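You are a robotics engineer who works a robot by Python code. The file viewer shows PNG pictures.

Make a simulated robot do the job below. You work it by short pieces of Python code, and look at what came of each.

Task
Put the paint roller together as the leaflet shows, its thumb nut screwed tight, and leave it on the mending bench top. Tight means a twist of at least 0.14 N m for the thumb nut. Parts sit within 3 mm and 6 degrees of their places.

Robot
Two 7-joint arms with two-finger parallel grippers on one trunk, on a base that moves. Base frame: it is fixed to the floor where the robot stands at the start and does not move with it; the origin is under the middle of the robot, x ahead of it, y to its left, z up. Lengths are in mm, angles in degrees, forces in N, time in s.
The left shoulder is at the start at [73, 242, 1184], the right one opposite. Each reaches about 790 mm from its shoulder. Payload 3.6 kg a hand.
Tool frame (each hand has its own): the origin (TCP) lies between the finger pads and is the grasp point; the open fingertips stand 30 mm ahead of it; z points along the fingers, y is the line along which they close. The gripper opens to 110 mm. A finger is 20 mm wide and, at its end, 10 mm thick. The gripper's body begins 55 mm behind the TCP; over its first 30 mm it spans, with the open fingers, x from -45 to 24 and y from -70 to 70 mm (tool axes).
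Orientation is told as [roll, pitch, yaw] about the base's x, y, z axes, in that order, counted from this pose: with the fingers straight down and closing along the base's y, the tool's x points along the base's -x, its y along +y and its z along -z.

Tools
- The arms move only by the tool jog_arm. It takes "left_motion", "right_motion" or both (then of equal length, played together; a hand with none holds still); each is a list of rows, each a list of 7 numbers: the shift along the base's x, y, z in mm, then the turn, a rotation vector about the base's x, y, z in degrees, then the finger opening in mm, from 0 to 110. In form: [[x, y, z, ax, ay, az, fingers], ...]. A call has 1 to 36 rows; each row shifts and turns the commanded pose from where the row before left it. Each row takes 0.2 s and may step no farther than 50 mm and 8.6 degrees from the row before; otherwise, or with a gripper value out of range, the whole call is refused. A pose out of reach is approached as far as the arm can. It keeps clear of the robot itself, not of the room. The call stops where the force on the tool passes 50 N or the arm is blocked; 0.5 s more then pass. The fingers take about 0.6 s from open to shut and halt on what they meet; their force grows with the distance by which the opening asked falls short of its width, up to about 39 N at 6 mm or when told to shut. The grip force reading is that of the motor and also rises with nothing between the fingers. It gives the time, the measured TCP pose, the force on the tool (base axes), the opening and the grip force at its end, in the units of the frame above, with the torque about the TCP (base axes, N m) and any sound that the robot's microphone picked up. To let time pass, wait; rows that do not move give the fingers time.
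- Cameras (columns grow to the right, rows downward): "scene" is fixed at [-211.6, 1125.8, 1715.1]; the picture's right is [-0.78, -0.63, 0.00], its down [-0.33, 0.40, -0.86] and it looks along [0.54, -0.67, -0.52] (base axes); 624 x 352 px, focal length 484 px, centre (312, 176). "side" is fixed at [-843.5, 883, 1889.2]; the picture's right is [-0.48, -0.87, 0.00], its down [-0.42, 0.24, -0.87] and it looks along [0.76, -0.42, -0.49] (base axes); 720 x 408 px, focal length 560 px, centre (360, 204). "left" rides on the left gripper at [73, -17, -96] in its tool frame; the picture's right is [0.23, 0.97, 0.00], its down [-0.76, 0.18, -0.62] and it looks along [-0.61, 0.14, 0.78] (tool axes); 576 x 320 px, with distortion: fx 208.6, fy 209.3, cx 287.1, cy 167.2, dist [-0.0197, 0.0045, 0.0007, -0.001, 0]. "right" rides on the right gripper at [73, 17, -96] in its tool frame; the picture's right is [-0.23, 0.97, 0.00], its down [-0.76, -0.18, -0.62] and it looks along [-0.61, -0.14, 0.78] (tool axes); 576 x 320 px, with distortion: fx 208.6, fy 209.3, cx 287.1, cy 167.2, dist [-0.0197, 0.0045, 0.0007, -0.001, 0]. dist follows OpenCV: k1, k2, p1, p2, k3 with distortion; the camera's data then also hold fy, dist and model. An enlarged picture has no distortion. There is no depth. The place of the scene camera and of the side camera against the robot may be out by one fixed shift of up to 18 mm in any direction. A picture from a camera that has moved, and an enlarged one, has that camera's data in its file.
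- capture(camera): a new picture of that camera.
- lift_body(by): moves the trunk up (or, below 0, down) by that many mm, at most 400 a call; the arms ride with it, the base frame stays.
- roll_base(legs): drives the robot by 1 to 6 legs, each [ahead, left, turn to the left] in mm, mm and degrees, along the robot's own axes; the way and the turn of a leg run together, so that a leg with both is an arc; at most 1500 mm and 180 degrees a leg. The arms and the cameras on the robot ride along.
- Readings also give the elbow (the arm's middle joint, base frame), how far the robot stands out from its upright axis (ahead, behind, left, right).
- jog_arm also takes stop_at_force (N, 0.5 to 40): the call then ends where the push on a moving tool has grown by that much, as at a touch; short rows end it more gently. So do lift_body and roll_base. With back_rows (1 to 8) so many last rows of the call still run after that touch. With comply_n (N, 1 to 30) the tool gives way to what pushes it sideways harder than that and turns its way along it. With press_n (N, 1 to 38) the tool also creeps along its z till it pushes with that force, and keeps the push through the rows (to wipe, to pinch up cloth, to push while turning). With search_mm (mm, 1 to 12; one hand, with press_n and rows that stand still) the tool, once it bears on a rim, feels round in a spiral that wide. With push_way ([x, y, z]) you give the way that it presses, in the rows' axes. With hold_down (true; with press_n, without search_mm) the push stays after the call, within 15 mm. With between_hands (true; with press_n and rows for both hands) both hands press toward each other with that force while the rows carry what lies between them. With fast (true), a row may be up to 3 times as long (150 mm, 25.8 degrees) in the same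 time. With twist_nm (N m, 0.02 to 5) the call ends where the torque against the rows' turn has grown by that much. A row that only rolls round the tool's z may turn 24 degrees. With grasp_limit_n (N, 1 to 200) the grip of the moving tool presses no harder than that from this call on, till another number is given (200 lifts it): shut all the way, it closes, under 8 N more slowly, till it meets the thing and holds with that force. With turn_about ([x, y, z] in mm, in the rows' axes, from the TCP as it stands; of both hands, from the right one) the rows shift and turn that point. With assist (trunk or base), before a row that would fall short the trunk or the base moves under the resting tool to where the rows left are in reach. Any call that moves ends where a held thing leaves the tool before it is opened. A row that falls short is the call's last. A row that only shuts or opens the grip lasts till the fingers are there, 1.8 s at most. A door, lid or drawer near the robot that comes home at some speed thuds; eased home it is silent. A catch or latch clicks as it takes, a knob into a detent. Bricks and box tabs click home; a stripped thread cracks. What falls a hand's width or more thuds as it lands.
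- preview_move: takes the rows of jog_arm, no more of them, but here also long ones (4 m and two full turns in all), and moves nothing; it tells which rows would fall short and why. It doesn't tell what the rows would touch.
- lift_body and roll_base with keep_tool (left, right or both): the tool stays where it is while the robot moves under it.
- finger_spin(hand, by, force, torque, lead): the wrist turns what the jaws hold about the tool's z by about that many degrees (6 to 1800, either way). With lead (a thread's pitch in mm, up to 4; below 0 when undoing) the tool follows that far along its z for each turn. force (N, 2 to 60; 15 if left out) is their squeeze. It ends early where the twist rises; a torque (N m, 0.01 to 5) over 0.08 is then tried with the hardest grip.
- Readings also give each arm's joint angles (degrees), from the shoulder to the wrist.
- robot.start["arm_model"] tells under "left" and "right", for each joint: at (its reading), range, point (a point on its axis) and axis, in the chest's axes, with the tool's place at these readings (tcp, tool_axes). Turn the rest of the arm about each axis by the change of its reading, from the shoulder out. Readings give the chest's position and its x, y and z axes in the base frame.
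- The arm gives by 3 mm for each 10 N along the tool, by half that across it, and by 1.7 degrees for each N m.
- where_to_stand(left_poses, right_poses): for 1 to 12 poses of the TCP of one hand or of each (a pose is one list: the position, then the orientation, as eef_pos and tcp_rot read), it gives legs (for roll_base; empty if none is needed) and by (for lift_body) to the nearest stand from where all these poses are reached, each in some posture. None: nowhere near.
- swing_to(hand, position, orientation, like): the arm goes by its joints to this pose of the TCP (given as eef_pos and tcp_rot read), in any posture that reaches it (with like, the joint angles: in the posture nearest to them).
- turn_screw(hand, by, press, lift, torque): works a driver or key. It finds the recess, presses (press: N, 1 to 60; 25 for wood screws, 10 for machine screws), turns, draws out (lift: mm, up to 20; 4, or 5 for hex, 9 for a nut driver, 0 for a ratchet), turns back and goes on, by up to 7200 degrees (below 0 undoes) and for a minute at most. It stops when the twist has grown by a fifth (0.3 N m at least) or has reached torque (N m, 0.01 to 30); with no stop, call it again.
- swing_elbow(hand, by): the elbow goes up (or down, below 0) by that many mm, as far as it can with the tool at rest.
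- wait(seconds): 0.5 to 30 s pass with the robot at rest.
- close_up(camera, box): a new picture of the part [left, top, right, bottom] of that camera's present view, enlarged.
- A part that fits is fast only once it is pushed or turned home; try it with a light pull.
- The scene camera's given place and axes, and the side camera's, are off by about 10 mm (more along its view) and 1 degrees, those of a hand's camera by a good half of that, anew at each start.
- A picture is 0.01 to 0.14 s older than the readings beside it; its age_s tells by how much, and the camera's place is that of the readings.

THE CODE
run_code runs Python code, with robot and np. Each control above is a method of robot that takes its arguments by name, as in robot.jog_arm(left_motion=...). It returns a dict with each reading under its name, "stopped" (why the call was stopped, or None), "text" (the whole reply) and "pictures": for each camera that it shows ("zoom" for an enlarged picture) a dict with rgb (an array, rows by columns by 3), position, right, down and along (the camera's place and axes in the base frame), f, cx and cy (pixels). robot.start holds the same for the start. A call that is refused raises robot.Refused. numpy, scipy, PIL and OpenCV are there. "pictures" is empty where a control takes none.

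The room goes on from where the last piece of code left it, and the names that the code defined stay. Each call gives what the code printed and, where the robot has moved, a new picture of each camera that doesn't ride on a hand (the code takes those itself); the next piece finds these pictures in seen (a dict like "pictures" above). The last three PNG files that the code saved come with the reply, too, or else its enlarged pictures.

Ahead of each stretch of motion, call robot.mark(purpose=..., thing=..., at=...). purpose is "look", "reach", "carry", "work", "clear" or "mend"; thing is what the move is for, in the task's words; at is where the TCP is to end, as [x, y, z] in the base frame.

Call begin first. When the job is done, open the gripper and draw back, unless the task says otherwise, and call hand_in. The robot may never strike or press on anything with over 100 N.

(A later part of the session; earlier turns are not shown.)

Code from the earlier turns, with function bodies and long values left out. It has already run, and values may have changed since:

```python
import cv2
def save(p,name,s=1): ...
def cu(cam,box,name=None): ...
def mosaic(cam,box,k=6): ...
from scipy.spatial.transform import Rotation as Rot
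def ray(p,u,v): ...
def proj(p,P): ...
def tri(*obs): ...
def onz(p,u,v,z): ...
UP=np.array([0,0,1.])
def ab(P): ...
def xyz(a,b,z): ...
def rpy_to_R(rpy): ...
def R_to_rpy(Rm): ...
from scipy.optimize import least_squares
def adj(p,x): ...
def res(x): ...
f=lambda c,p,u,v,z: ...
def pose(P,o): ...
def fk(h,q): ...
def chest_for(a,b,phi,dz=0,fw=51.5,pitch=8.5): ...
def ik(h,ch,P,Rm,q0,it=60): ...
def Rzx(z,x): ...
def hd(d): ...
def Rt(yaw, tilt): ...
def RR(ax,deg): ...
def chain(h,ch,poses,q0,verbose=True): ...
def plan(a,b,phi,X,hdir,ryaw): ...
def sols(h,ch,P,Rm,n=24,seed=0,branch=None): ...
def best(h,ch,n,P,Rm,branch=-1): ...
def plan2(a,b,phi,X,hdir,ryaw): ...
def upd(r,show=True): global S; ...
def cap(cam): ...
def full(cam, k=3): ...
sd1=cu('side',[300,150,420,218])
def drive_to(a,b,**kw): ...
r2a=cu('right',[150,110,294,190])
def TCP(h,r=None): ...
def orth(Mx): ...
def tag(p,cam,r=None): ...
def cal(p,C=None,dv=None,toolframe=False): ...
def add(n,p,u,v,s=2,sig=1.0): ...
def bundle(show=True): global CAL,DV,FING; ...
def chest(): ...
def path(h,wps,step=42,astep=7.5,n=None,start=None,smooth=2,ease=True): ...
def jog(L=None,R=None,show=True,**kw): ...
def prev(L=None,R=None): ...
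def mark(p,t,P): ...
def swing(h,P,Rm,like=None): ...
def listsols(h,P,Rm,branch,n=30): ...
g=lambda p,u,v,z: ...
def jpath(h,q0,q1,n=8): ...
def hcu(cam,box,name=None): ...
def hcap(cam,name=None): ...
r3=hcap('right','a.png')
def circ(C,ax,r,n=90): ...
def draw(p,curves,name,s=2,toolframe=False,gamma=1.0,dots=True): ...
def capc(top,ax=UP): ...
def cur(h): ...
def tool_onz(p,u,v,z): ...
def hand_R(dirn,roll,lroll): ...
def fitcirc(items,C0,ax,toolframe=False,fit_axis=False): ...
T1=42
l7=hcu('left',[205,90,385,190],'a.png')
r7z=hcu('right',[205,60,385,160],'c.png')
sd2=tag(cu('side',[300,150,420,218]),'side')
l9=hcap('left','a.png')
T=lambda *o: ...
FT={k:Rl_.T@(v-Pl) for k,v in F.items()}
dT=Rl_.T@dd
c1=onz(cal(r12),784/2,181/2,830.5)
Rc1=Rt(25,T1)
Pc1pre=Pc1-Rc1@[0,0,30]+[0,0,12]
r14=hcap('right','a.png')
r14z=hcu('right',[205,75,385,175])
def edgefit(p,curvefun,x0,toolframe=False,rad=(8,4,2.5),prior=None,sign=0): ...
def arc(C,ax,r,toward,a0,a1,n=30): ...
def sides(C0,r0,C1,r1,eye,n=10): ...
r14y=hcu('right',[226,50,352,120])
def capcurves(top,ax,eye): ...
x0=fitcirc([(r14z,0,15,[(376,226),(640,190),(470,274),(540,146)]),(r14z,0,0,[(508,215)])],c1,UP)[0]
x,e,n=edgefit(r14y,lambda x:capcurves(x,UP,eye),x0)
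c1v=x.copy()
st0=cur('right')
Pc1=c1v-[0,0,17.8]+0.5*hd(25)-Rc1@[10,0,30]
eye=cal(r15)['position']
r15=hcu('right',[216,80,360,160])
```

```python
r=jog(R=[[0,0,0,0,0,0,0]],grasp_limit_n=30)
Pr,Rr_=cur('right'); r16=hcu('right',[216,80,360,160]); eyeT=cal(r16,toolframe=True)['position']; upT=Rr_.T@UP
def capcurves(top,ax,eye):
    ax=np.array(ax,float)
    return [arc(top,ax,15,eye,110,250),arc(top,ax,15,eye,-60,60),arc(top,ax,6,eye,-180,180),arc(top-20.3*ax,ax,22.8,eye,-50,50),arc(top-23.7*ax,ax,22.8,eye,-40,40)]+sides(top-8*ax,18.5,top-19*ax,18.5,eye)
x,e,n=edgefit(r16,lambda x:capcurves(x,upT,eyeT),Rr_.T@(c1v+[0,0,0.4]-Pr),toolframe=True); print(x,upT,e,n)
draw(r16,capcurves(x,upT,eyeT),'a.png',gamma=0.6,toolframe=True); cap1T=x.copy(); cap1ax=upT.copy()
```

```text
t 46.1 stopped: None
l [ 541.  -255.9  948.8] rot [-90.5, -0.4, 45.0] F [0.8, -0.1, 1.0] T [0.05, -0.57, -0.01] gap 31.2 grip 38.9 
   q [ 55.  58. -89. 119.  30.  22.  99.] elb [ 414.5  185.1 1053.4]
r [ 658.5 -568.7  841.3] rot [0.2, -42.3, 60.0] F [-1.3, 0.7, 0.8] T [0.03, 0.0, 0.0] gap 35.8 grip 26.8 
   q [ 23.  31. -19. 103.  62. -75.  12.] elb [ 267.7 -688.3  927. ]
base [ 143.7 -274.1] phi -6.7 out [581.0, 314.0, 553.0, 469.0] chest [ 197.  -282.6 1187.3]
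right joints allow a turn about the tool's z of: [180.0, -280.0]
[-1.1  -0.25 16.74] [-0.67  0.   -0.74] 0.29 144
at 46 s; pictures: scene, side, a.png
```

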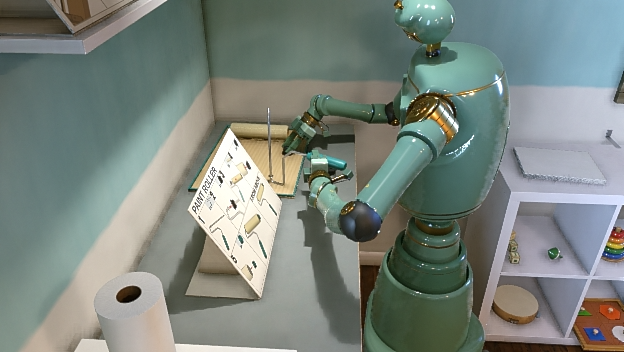

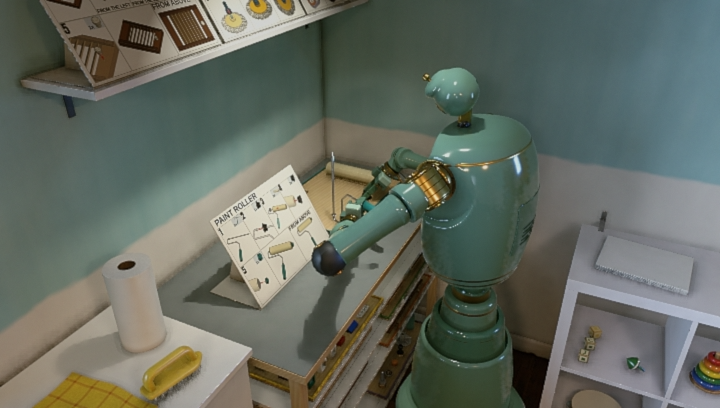

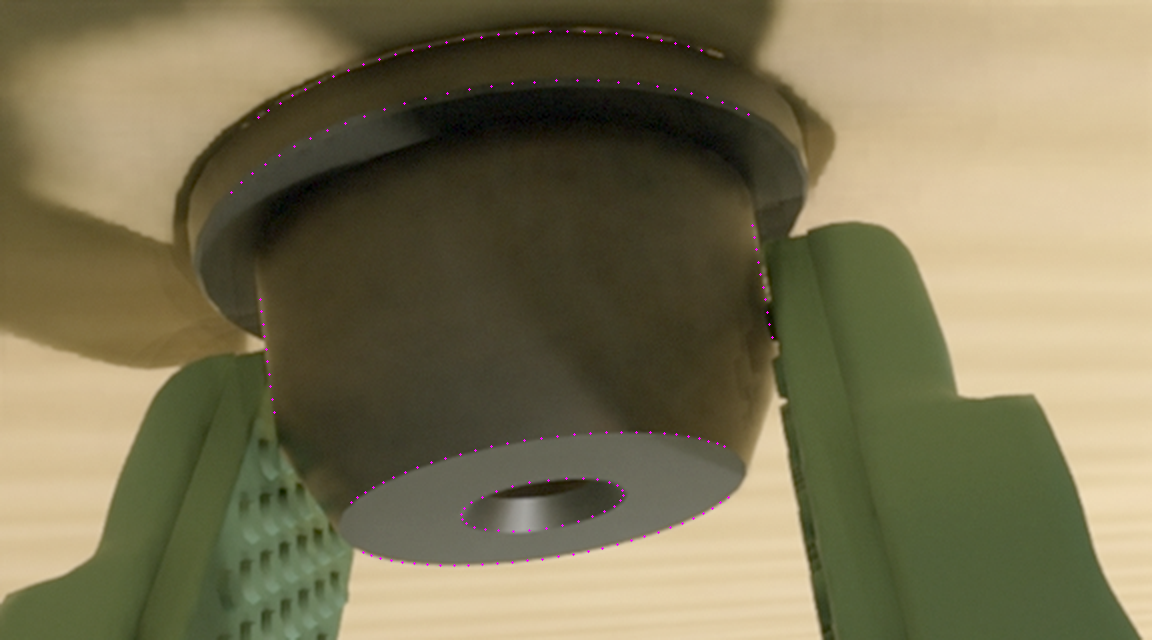

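```python
def align(Rm,vT,target):
    v=Rm@vT; ax=np.cross(v,target); s=np.linalg.norm(ax)
    return Rm if s<1e-9 else Rot.from_rotvec(ax/s*np.arctan2(s,v@target)).as_matrix()@Rm
Pl,Rl_=cur('left'); tip=Pl+Rl_@FT['tip']; axd=Rl_@dT; print(ab(tip),axd)
Ri=align(Rt(60,T1),cap1ax,axd); botT=cap1T-23.7*cap1ax
Pi=tip+15*axd-Ri@botT
w=[(Pr+[0,0,40],Rr_),(xyz(668,-510,1000),Rt(38,T1)),(Pi-60*hd(70)+[0,0,8],Rt(54,T1)),(Pi,Ri)]
rows=path('right',w,start=(Pr,Rr_),step=36,smooth=1); prev(R=rows)
mark('carry','end cap',Pi)
r=jog(R=rows)
r17=hcu('right',[190,40,388,150],'a.png'); l17=hcu('left',[110,135,218,195],'b.png')
s17=tag(cu('scene',[215,75,319,133]),'scene'); save(s17,'c.png',2)
```

```text
[ 698.6 -350.3 1084.8] [-0.01  0.    1.  ]
every row is in reach
t 49.2 stopped: None
l [ 541.2 -256.1  948.7] rot [-90.5, -0.4, 45.0] F [1.4, -0.5, -0.1] T [0.08, -0.59, 0.02] gap 31.2 grip 39.5 
   q [ 55.  58. -89. 119.  30.  22.  99.] elb [ 416.3  181.3 1051.4]
r [ 693.9 -359.5 1134.6] rot [-0.4, -42.0, 95.2] F [0.4, 0.7, -0.5] T [0.0, 0.0, 0.03] gap 35.8 grip 27.2 
   q [  76.   15.  -38.   94.  106. -113.   30.] elb [ 473.  -621.  1082.7]
base [ 143.7 -274.1] phi -6.7 out [597.0, 314.0, 553.0, 374.0] chest [ 197.3 -282.7 1187.1]
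right joints allow a turn about the tool's z of: [150.0, -210.0]
at 49 s; pictures: scene, side, a.png, b.png, c.png
```

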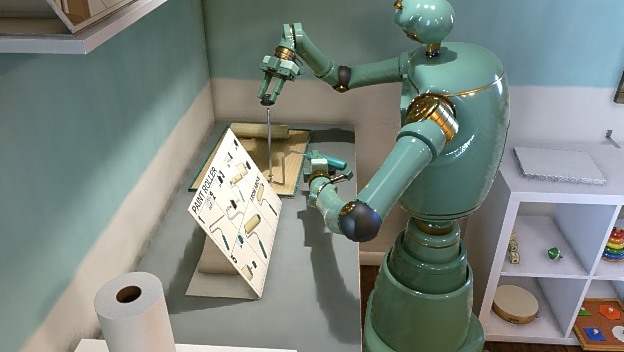

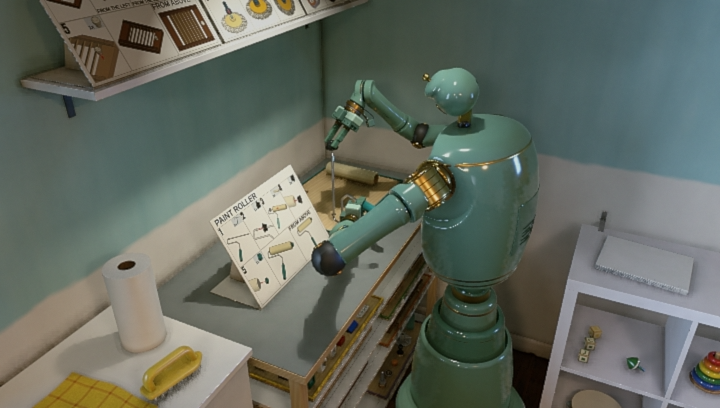

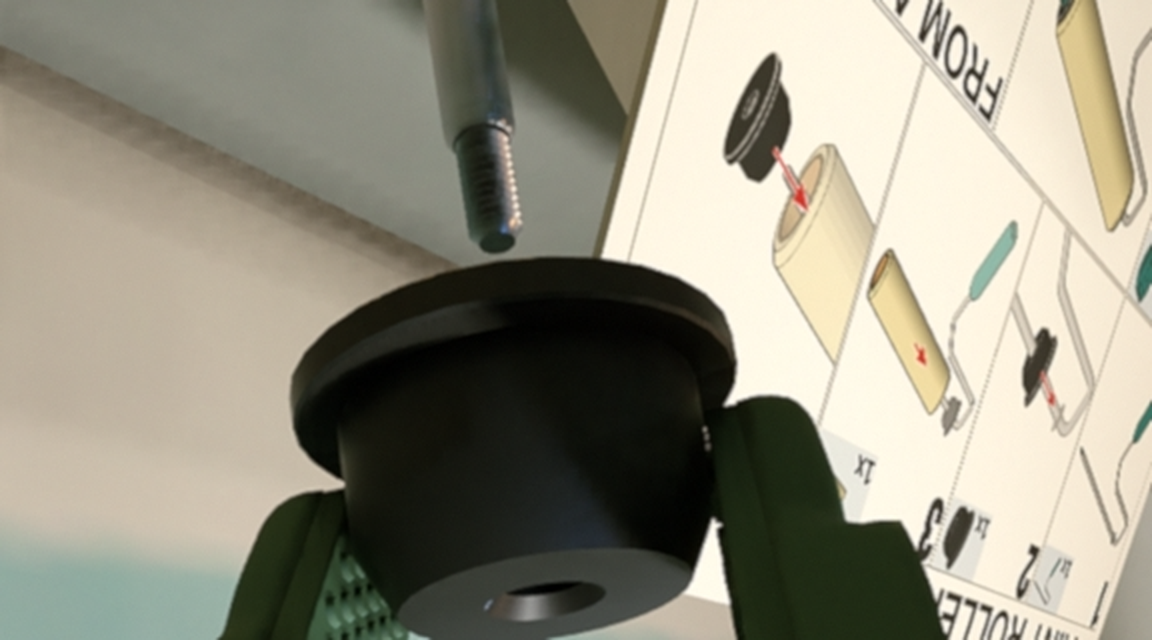

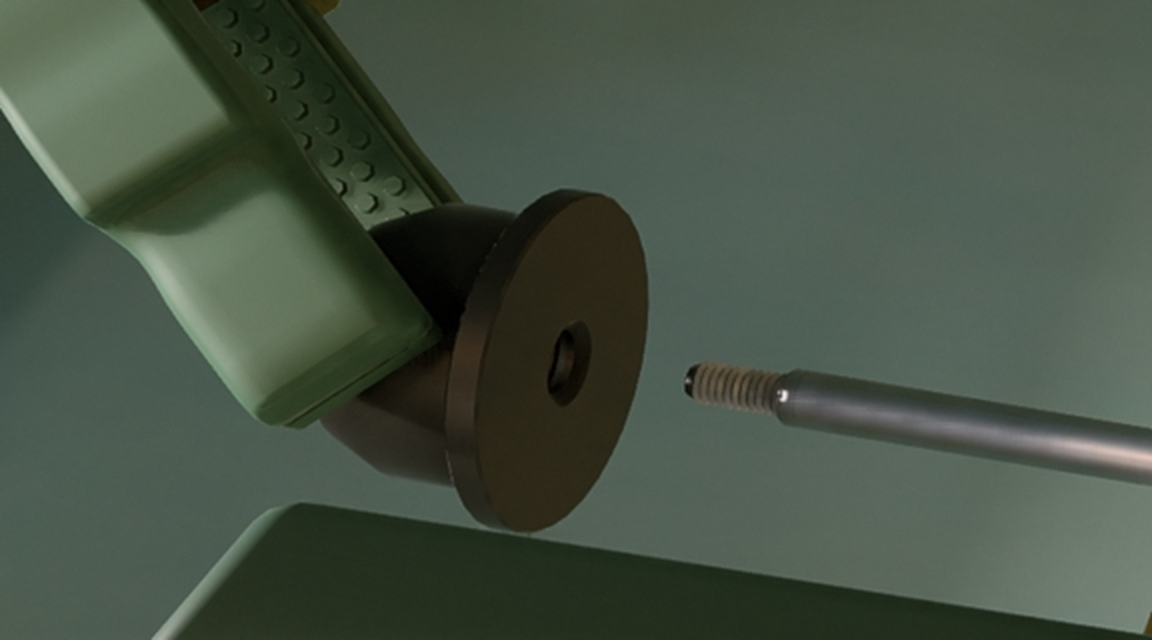

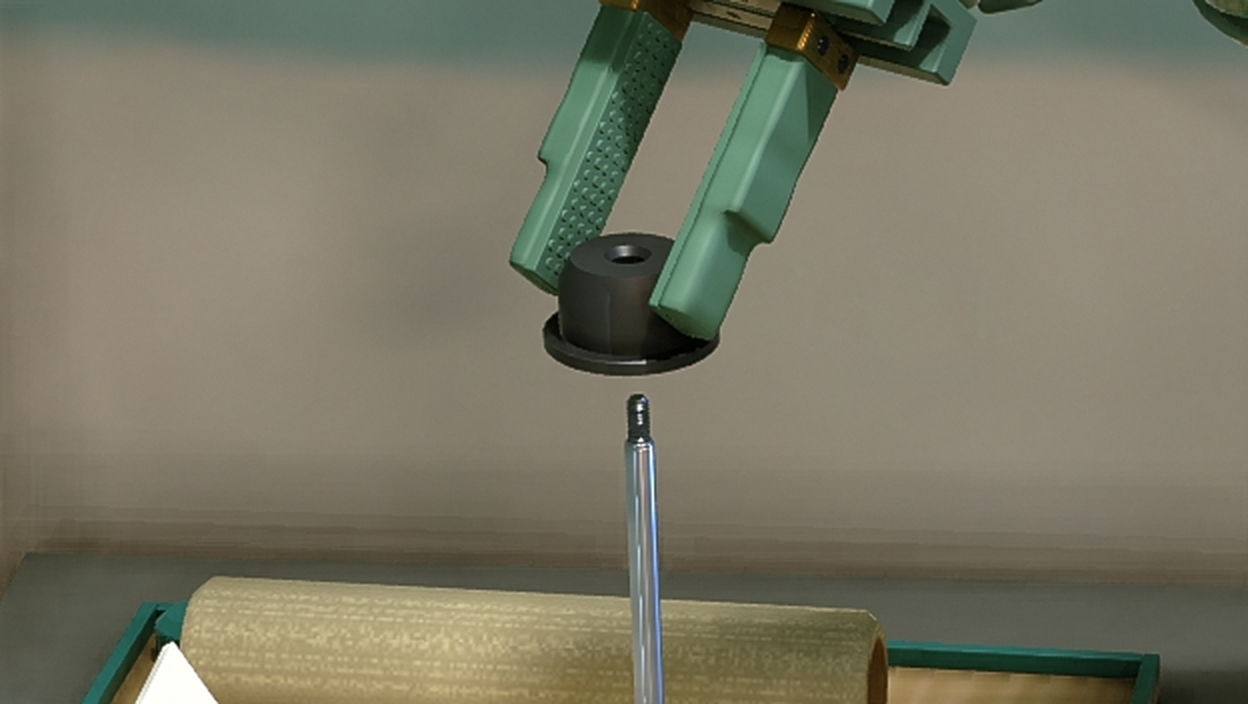

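```python
r17b=hcu('right',[216,80,360,160]); eyeT=cal(r17b,toolframe=True)['position']
x,e,n=edgefit(r17b,lambda x:capcurves(x,cap1ax,eyeT),cap1T,toolframe=True); print('cap in hand',x,e,n); cap1T=x; botT=cap1T-23.7*cap1ax
def rel(P0,items):
    """items: (pic, px of the fixed point, px of the moving point), 2x px. Returns moving minus fixed."""
    def res(d):
        r=[]
        for p,a,b in items:
            q=cal(p); r+=list((proj(q,P0+d)-proj(q,P0))-(np.array(b)-np.array(a))/2)
        return r
    s=least_squares(res,np.zeros(3)); return s.x,s.fun.round(1)
hR=proj(cal(r17,toolframe=True),botT)*2; print(hR)
d,e=rel(tip,[(l17,(689,381),(569,363)),(r17,(497,241),hR)]); print(ab(d),e)
print('lateral',ab(d-(d@axd)*axd),'scene check',(proj(cal(s17),tip+d)-proj(cal(s17),tip))*2)
print('tip by triangulation',T((l17,689,381),(r17,497,241),(s17,638,397)))
r17w=hcap('right'); draw(r17w,[np.array([tip-t*axd for t in range(0,260,10)])],'a.png')
```

```text
cap in hand [-0.97 -0.24 16.48] 0.49 156
[512.21 384.38]
[ 0.8  0.  15.8] [-1.4  0.4 -0.7 -1.1]
lateral [ 0.9 -0.1  0. ] scene check [ -5.85 -56.49]
tip by triangulation (array([ 698.4, -350.4, 1083.5]), [0.4, 0.7, 0.8])
at 49 s; pictures: a.png
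```

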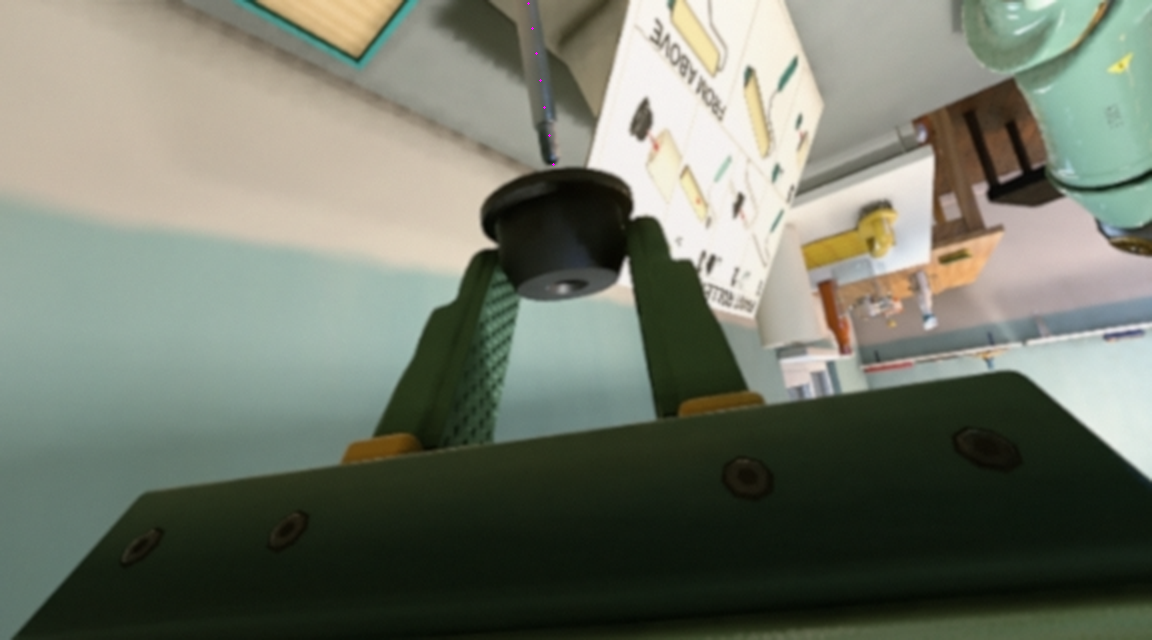

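```python
lat=d-(d@axd)*axd
def row(v,g,rv=(0,0,0)): return [float(x) for x in v]+[float(x) for x in rv]+[float(g)]
mark('work','end cap',Pi-266*axd)
r=jog(R=[row(-lat-8*axd,0)]+[row(-5*axd,0)]*10,stop_at_force=5)
r18=hcu('right',[190,60,388,170],'a.png'); l18=hcu('left',[130,135,238,195],'b.png')
```

```text
t 52.2 stopped: None
l [ 541.  -256.   948.6] rot [-90.4, -0.4, 45.0] F [-0.2, -1.3, 0.3] T [0.1, -0.52, -0.02] gap 31.2 grip 39.2 
   q [ 56.  58. -89. 120.  30.  22. 100.] elb [ 416.3  181.3 1051.4]
r [ 692.1 -361.  1075.9] rot [-0.4, -42.0, 95.2] F [0.3, 0.3, -0.5] T [0.01, -0.01, -0.02] gap 35.8 grip 26.9 
   q [  67.   15.  -37.   97.   98. -109.   25.] elb [ 451.6 -619.6 1043.6]
base [ 143.7 -274.1] phi -6.7 out [596.0, 314.0, 553.0, 375.0] chest [ 199.4 -282.9 1185.9]
right joints allow a turn about the tool's z of: [150.0, -200.0]
at 52 s; pictures: scene, side, a.png, b.png
```

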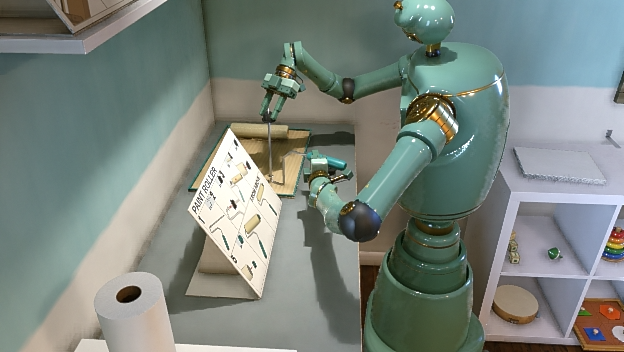

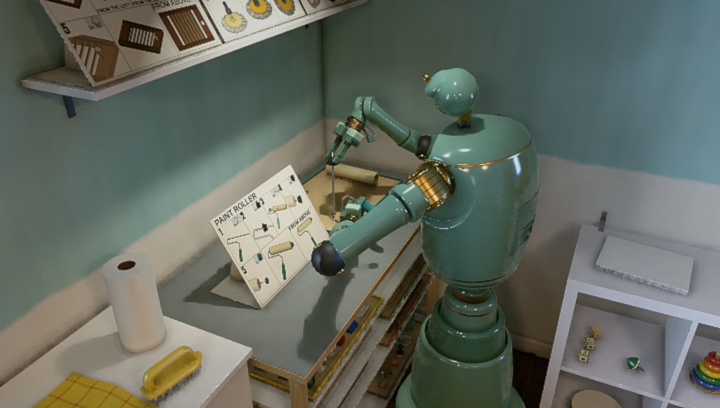

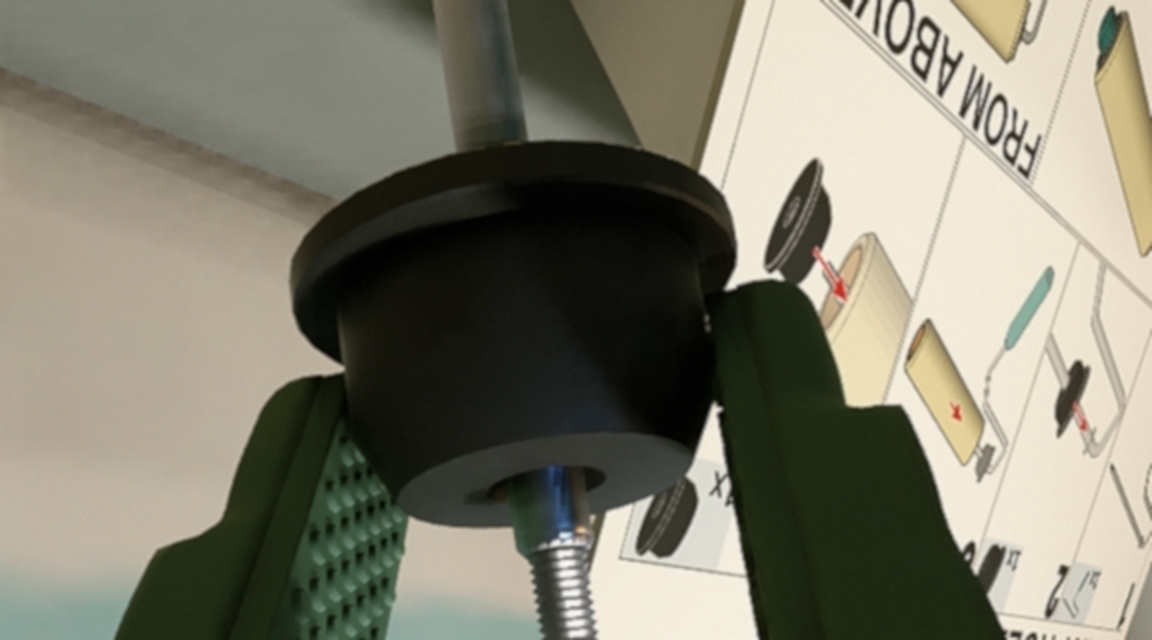

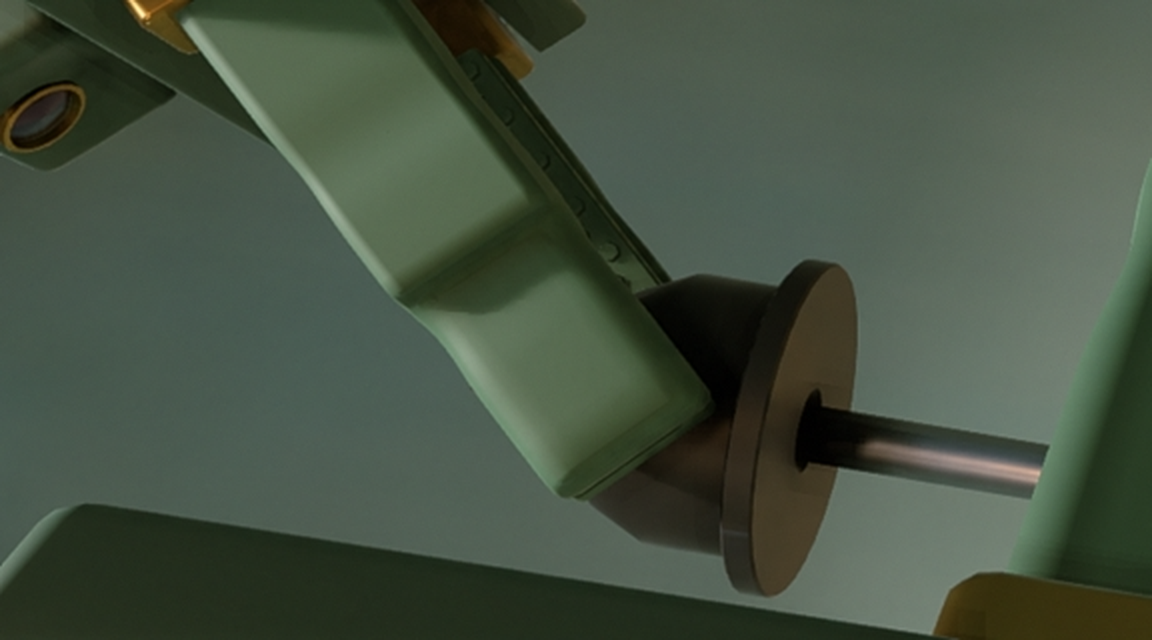

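```python
r=jog(R=[row(-10*axd,0)]*19+[row(-3*axd,0)]*9,stop_at_force=4)
r19=hcu('right',[190,40,388,150],'a.png'); l19=hcu('left',[290,150,398,210],'b.png'); s19=tag(cu('scene',[225,140,329,198]),'scene'); save(s19,'c.png',2)
```

```text
t 55.7 stopped: stopped in row 8 (right hand): the force on the tool changed by as much as was asked; the commanded pose now lies on the row's line, as far along as the tool got
l [ 542.1 -255.2  948. ] rot [-90.5, -0.3, 45.0] F [-1.6, 0.0, -2.3] T [0.09, -0.06, -0.06] gap 31.2 grip 39.4 
   q [ 55.  58. -89. 119.  30.  22. 100.] elb [ 417.1  184.5 1053.4]
r [ 692.7 -359.9 1012. ] rot [-0.9, -42.0, 95.3] F [2.1, 0.4, 0.1] T [0.01, -0.07, -0.04] gap 35.8 grip 26.1 
   q [  58.   14.  -36.   97.   90. -103.   17.] elb [ 428.5 -615.4 1001.2]
base [ 143.7 -274.1] phi -6.7 out [596.0, 314.0, 554.0, 372.0] chest [ 198.8 -283.5 1186. ]
right joints allow a turn about the tool's z of: [150.0, -180.0]
stopped in row 8 (right hand): the force on the tool changed by as much as was asked; the commanded pose now lies on the row's line, as far along as the tool got
at 56 s; pictures: scene, side, a.png, b.png, c.png
```

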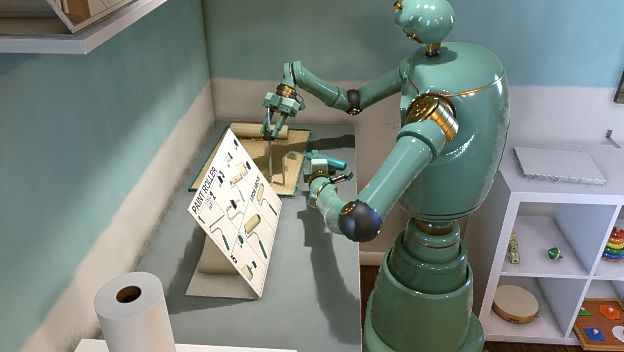

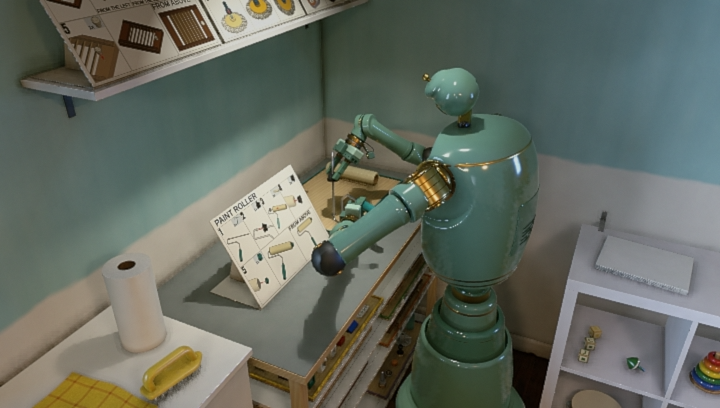

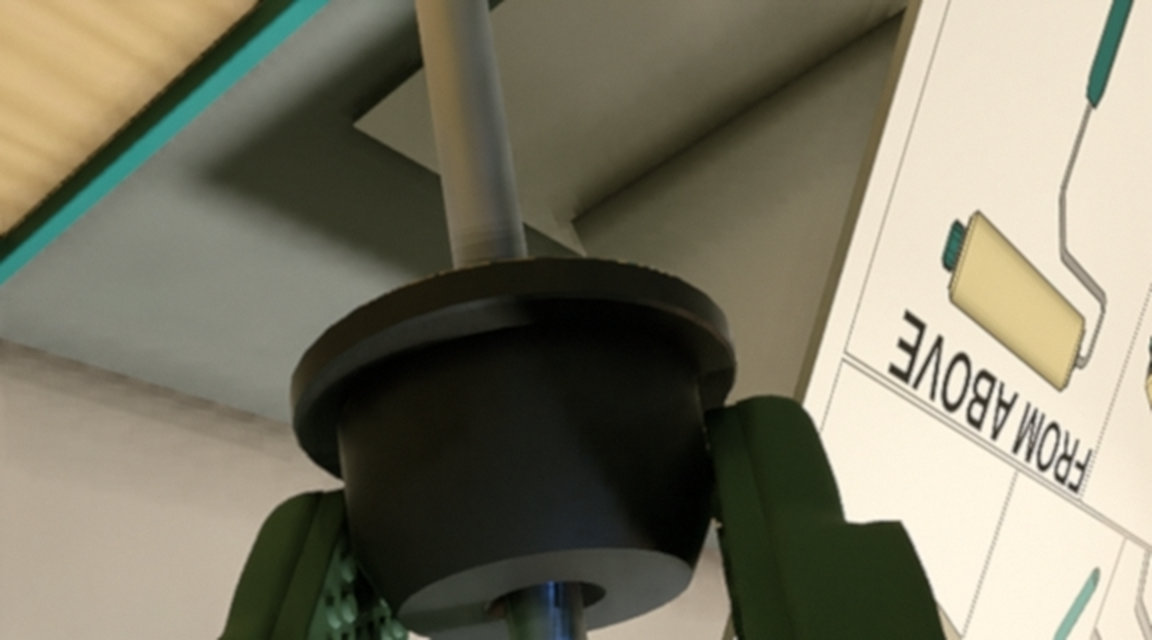

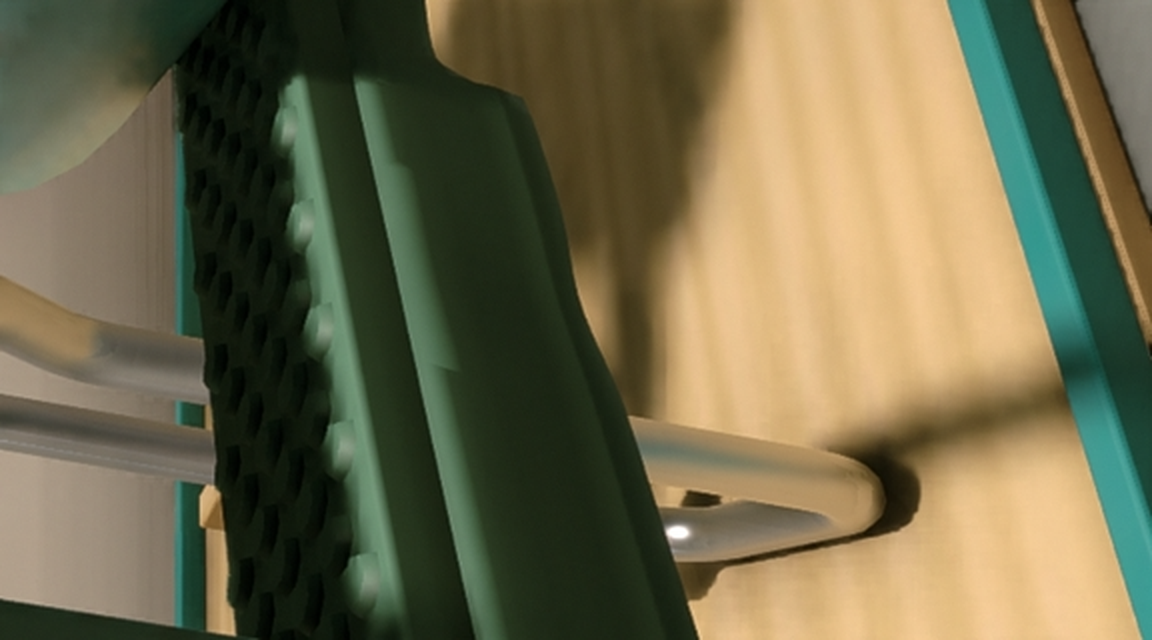

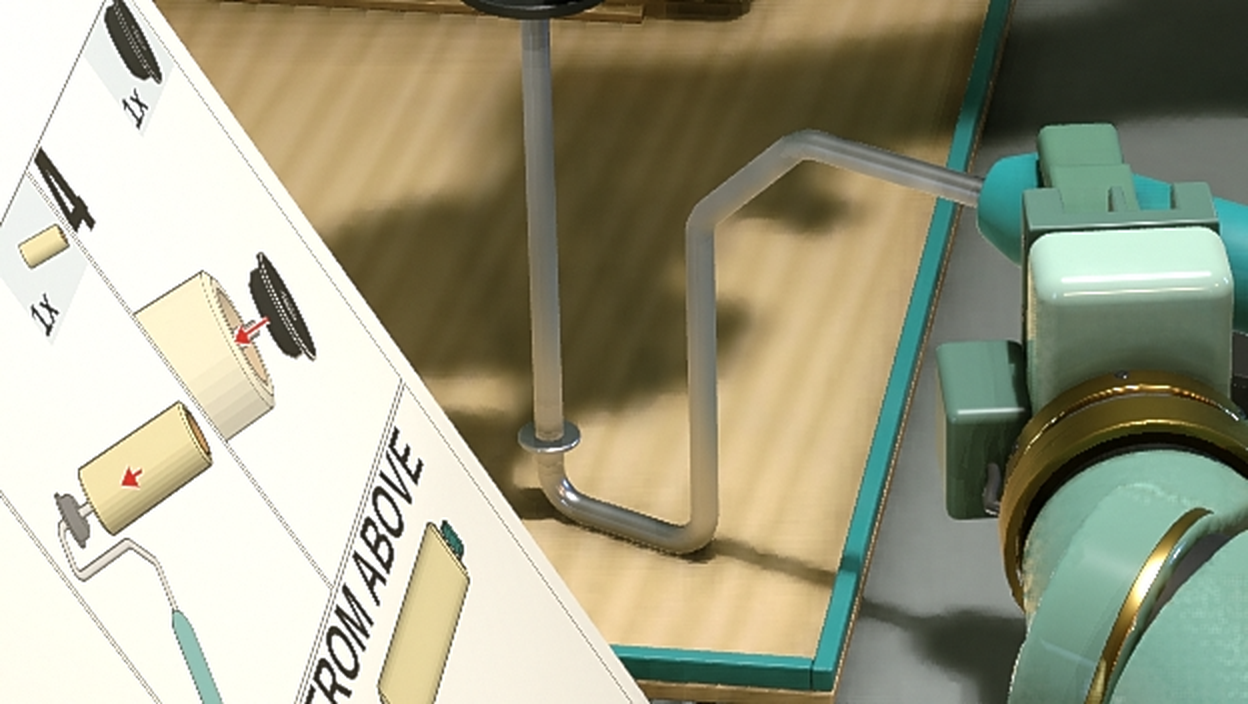

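```python
l20=hcu('left',[100,110,280,210],'a.png'); s20=tag(cu('scene',[235,85,339,143]),'scene'); save(s20,'b.png',2)
d20=tag(cu('side',[290,125,410,193]),'side'); save(d20,'c.png',2)
Pl,Rl_=cur('left'); Pr,Rr_=cur('right'); print(ab(Pl+Rl_@FT['tip']),Rl_@dT,ab(Pr+Rr_@botT),Rr_@cap1ax,ab(Pl+Rl_@FT['washer']))
```

```text
[ 699.2 -349.8 1084. ] [-0.01  0.    1.  ] [ 699.5 -350.4  976.8] [-0.01  0.    1.  ] [ 701.1 -352.1  832.5]
at 56 s; pictures: a.png, b.png, c.png
```

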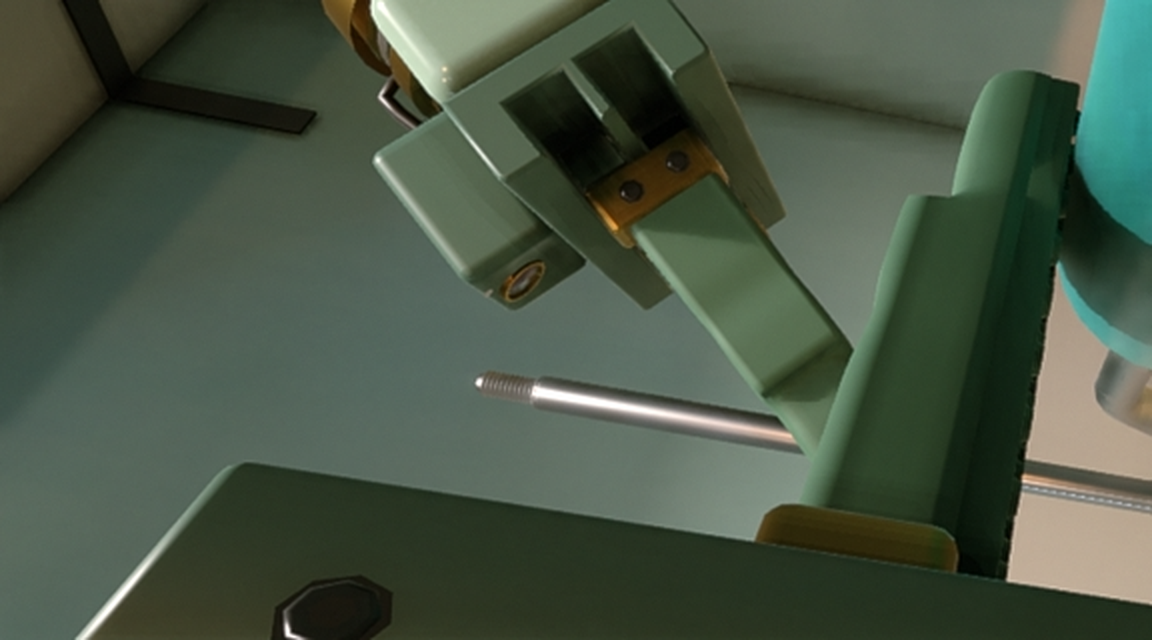

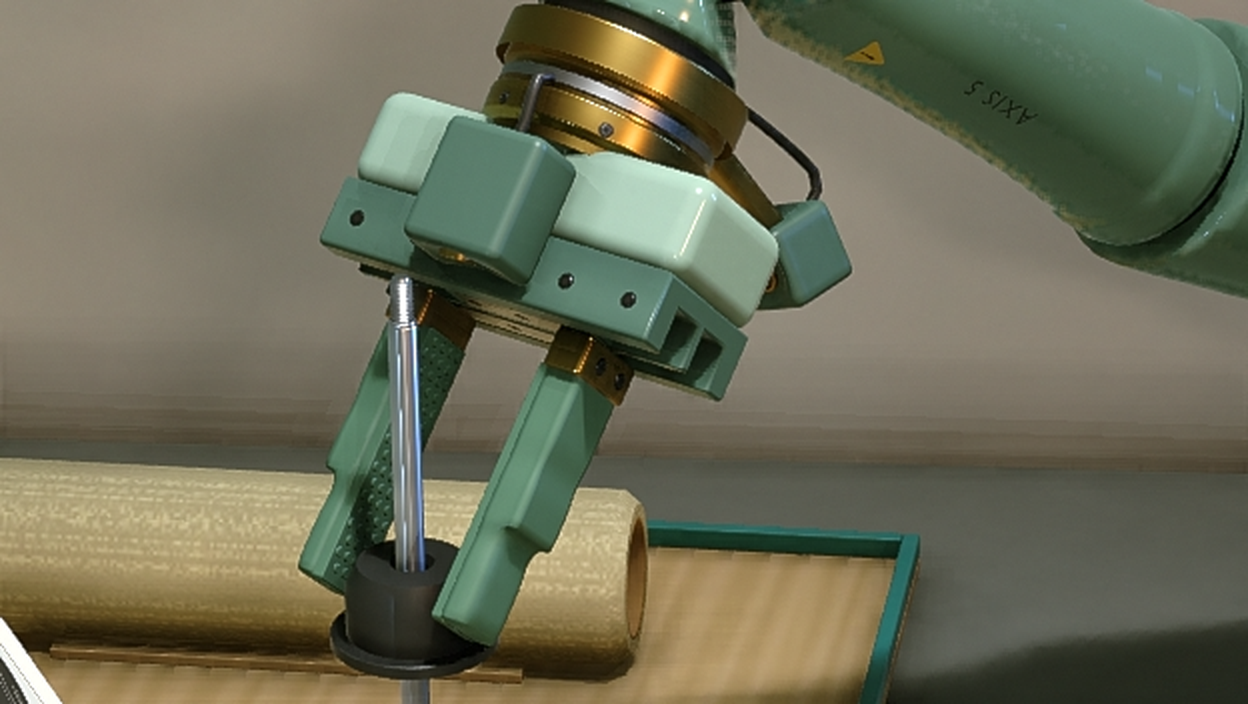

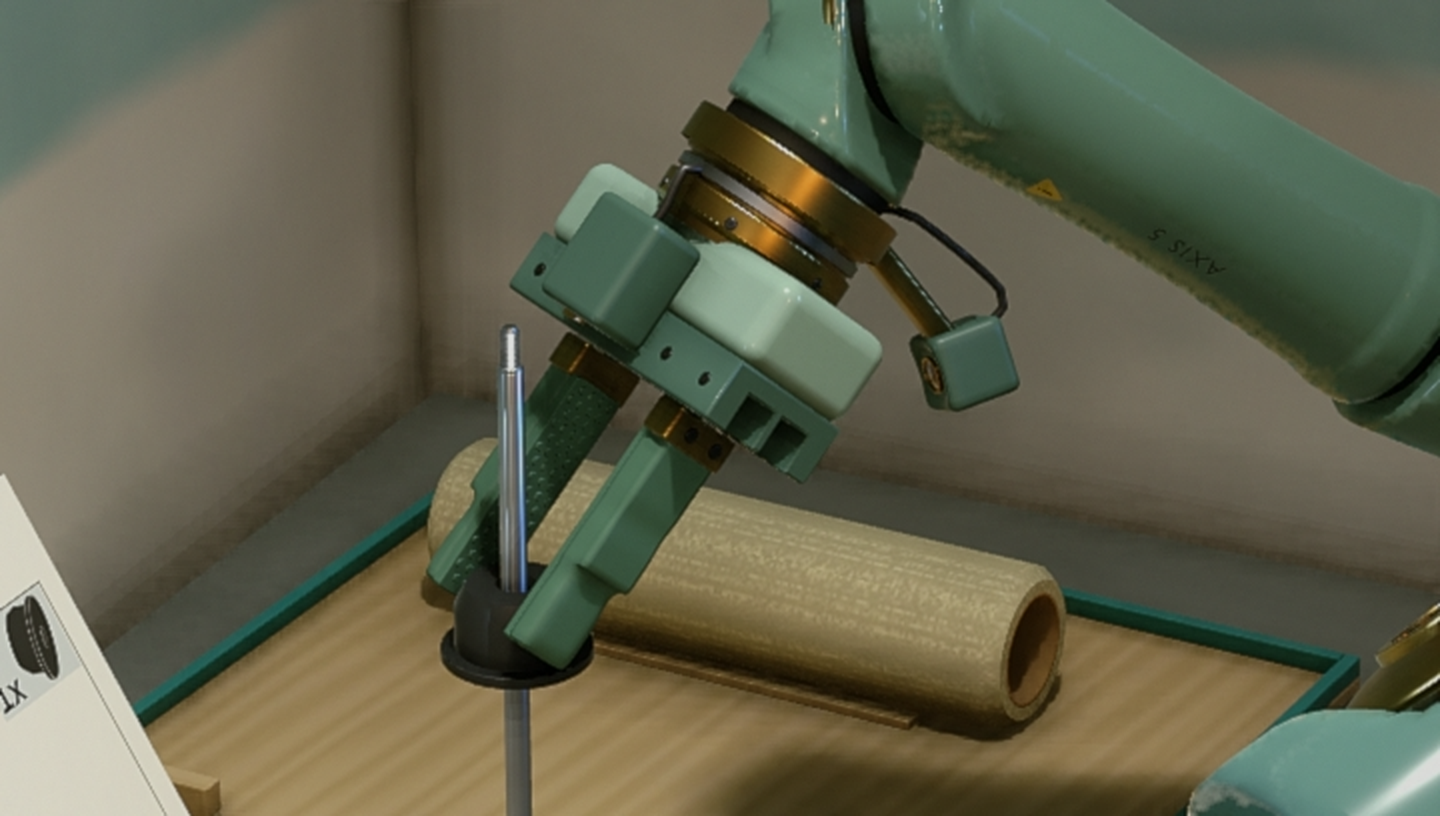

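```python
r=jog(R=[row(-10*axd+[0.7,0.1,0],0)]+[row(-10*axd,0)]*12,stop_at_force=10)
if r['stopped'] is None:
    r=jog(R=[row(-3*axd,0)]*7,stop_at_force=5)
r19=hcu('right',[190,40,388,150],'a.png'); l19=hcu('left',[290,150,398,210],'b.png'); s19=tag(cu('scene',[225,140,329,198]),'scene'); save(s19,'c.png',2)
```

```text
t 61.4 stopped: None
l [ 542.2 -255.9  948.1] rot [-90.4, -0.2, 45.0] F [2.5, 1.1, -3.4] T [0.05, -0.08, -0.02] gap 31.2 grip 39.4 
   q [ 55.  58. -89. 119.  30.  22.  99.] elb [ 415.9  182.8 1052.9]
r [ 694.8 -363.6  880.2] rot [-0.6, -42.0, 95.3] F [-1.7, 0.3, 0.6] T [-0.02, 0.03, 0.02] gap 35.8 grip 26.6 
   q [ 44.  13. -36.  88.  76. -87.  -4.] elb [ 380.9 -598.3  947.4]
base [ 143.7 -274.1] phi -6.7 out [599.0, 314.0, 553.0, 365.0] chest [ 198.6 -283.5 1186.4]
right joints allow a turn about the tool's z of: [180.0, -170.0]
t 63.3 stopped: stopped in row 7 (right hand): the force on the tool changed by as much as was asked; the commanded pose now lies on the row's line, as far along as the tool got
l [ 541.7 -255.4  948.3] rot [-90.4, -0.2, 45.0] F [-0.6, 1.1, -1.8] T [0.06, 0.03, -0.01] gap 31.2 grip 38.8 
   q [ 55.  58. -89. 120.  30.  22.  99.] elb [ 411.6  185.2 1055.7]
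r [ 693.1 -362.6  867.7] rot [-0.7, -42.3, 95.3] F [0.0, 0.1, 1.6] T [0.02, -0.04, 0.0] gap 35.8 grip 26.4 
   q [ 43.  12. -36.  87.  75. -84.  -6.] elb [ 375.8 -598.3  946.2]
base [ 143.7 -274.1] phi -6.7 out [598.0, 314.0, 553.0, 364.0] chest [ 198.5 -283.4 1186.4]
right joints allow a turn about the tool's z of: [190.0, -170.0]
stopped in row 7 (right hand): the force on the tool changed by as much as was asked; the commanded pose now lies on the row's line, as far along as the tool got
at 63 s; pictures: scene, side, a.png, b.png, c.png
```

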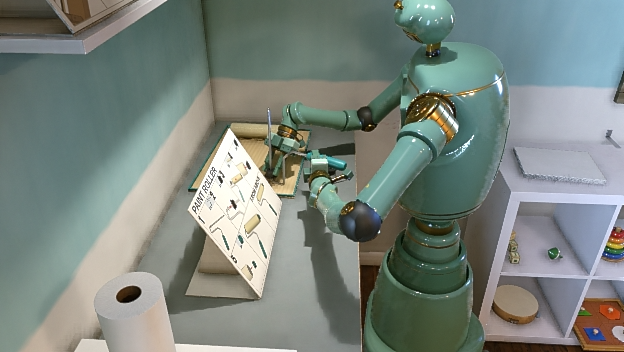

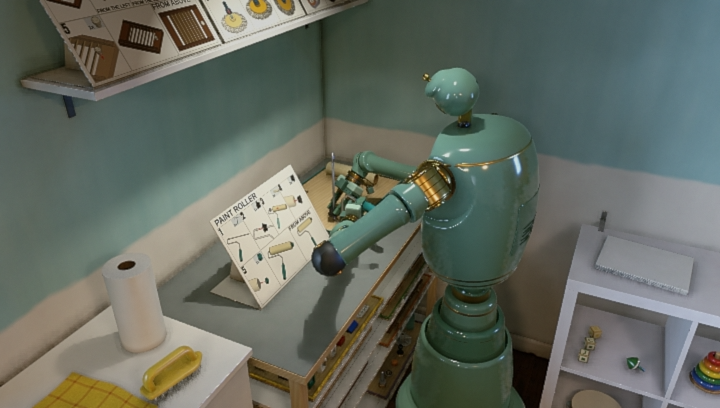

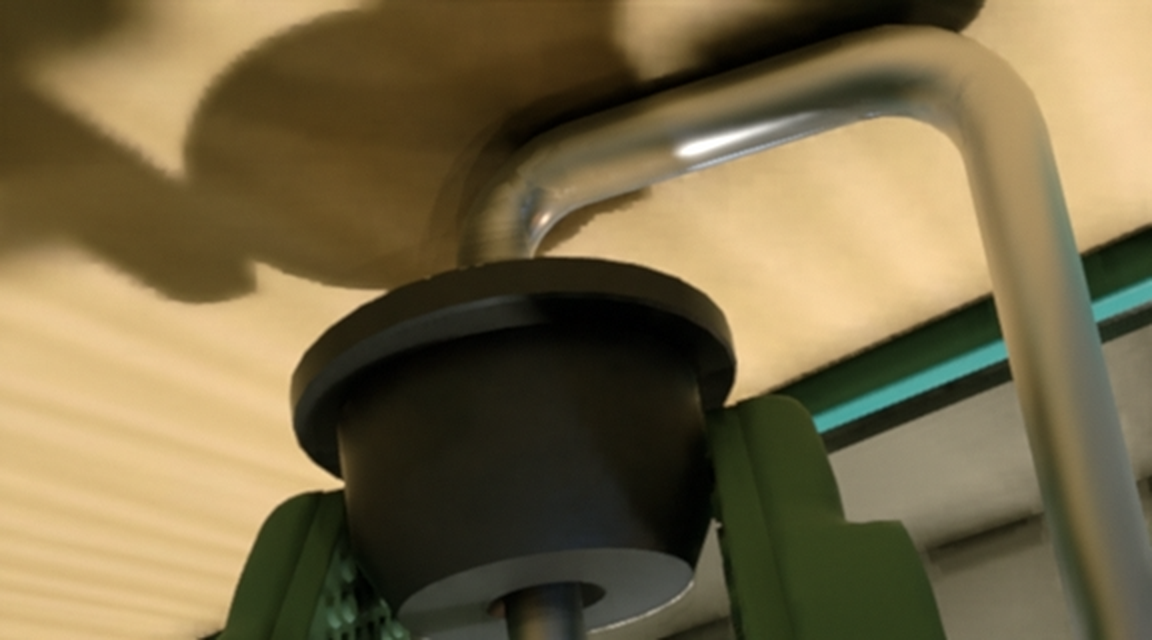

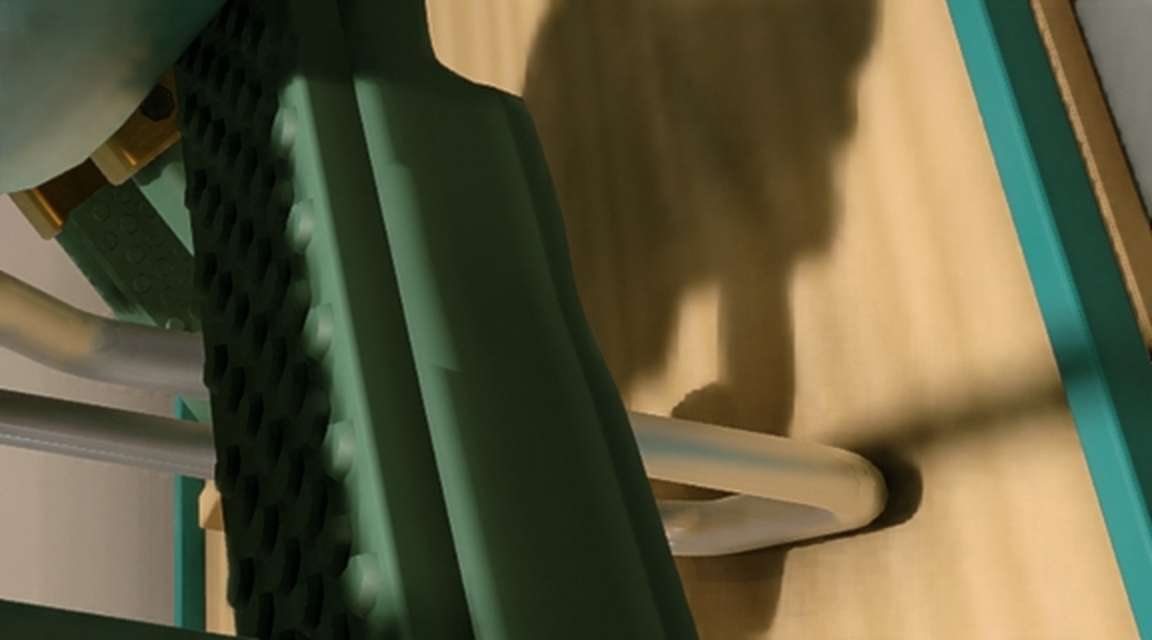

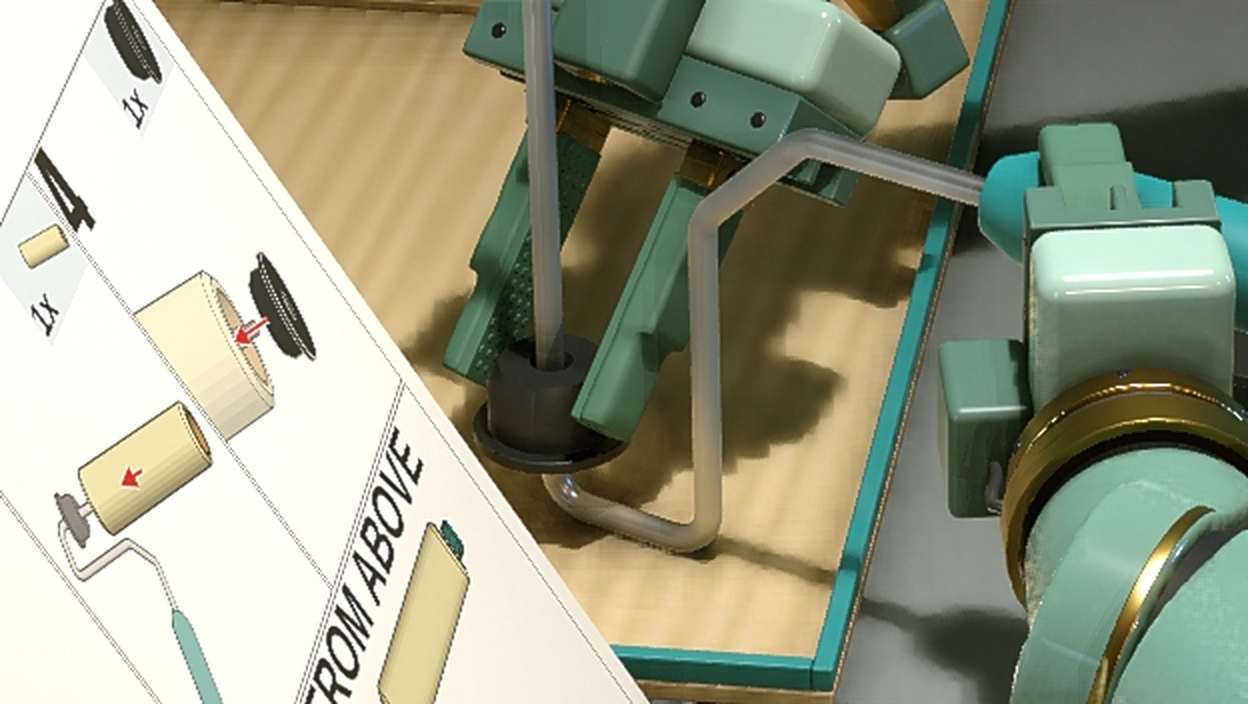

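```python
print('near end',T((r7z,420,425),(r2a,563,511),(sd1,914,350),(l7,978,147),(r14,190,255),(r3,755,231)))
sn=tri(*[(cal(p),u_/2,v_/2) for p,u_,v_ in [(r7z,420,425),(r2a,563,511),(sd1,914,350),(l7,978,147),(r14,190,255)]])[0]
def slv(C,ax,L,r=27.5): 
    ax=np.array(ax,float); return [circ(C,ax,19),circ(C,ax,24),circ(C+5*ax,ax,r),circ(C+(L-5)*ax,ax,r),circ(C+L*ax,ax,24)]
cv=slv(sn,hd(-2.4),230)
draw(sd2,cv,'a.png'); draw(r7z,cv,'b.png'); draw(l9,cv,'c.png')
```

```text
near end (array([ 678.7, -678.1,  836.8]), [0.4, 0.7, 0.5, 0.2, 1.6, 2.3])
at 63 s; pictures: a.png, b.png, c.png
```

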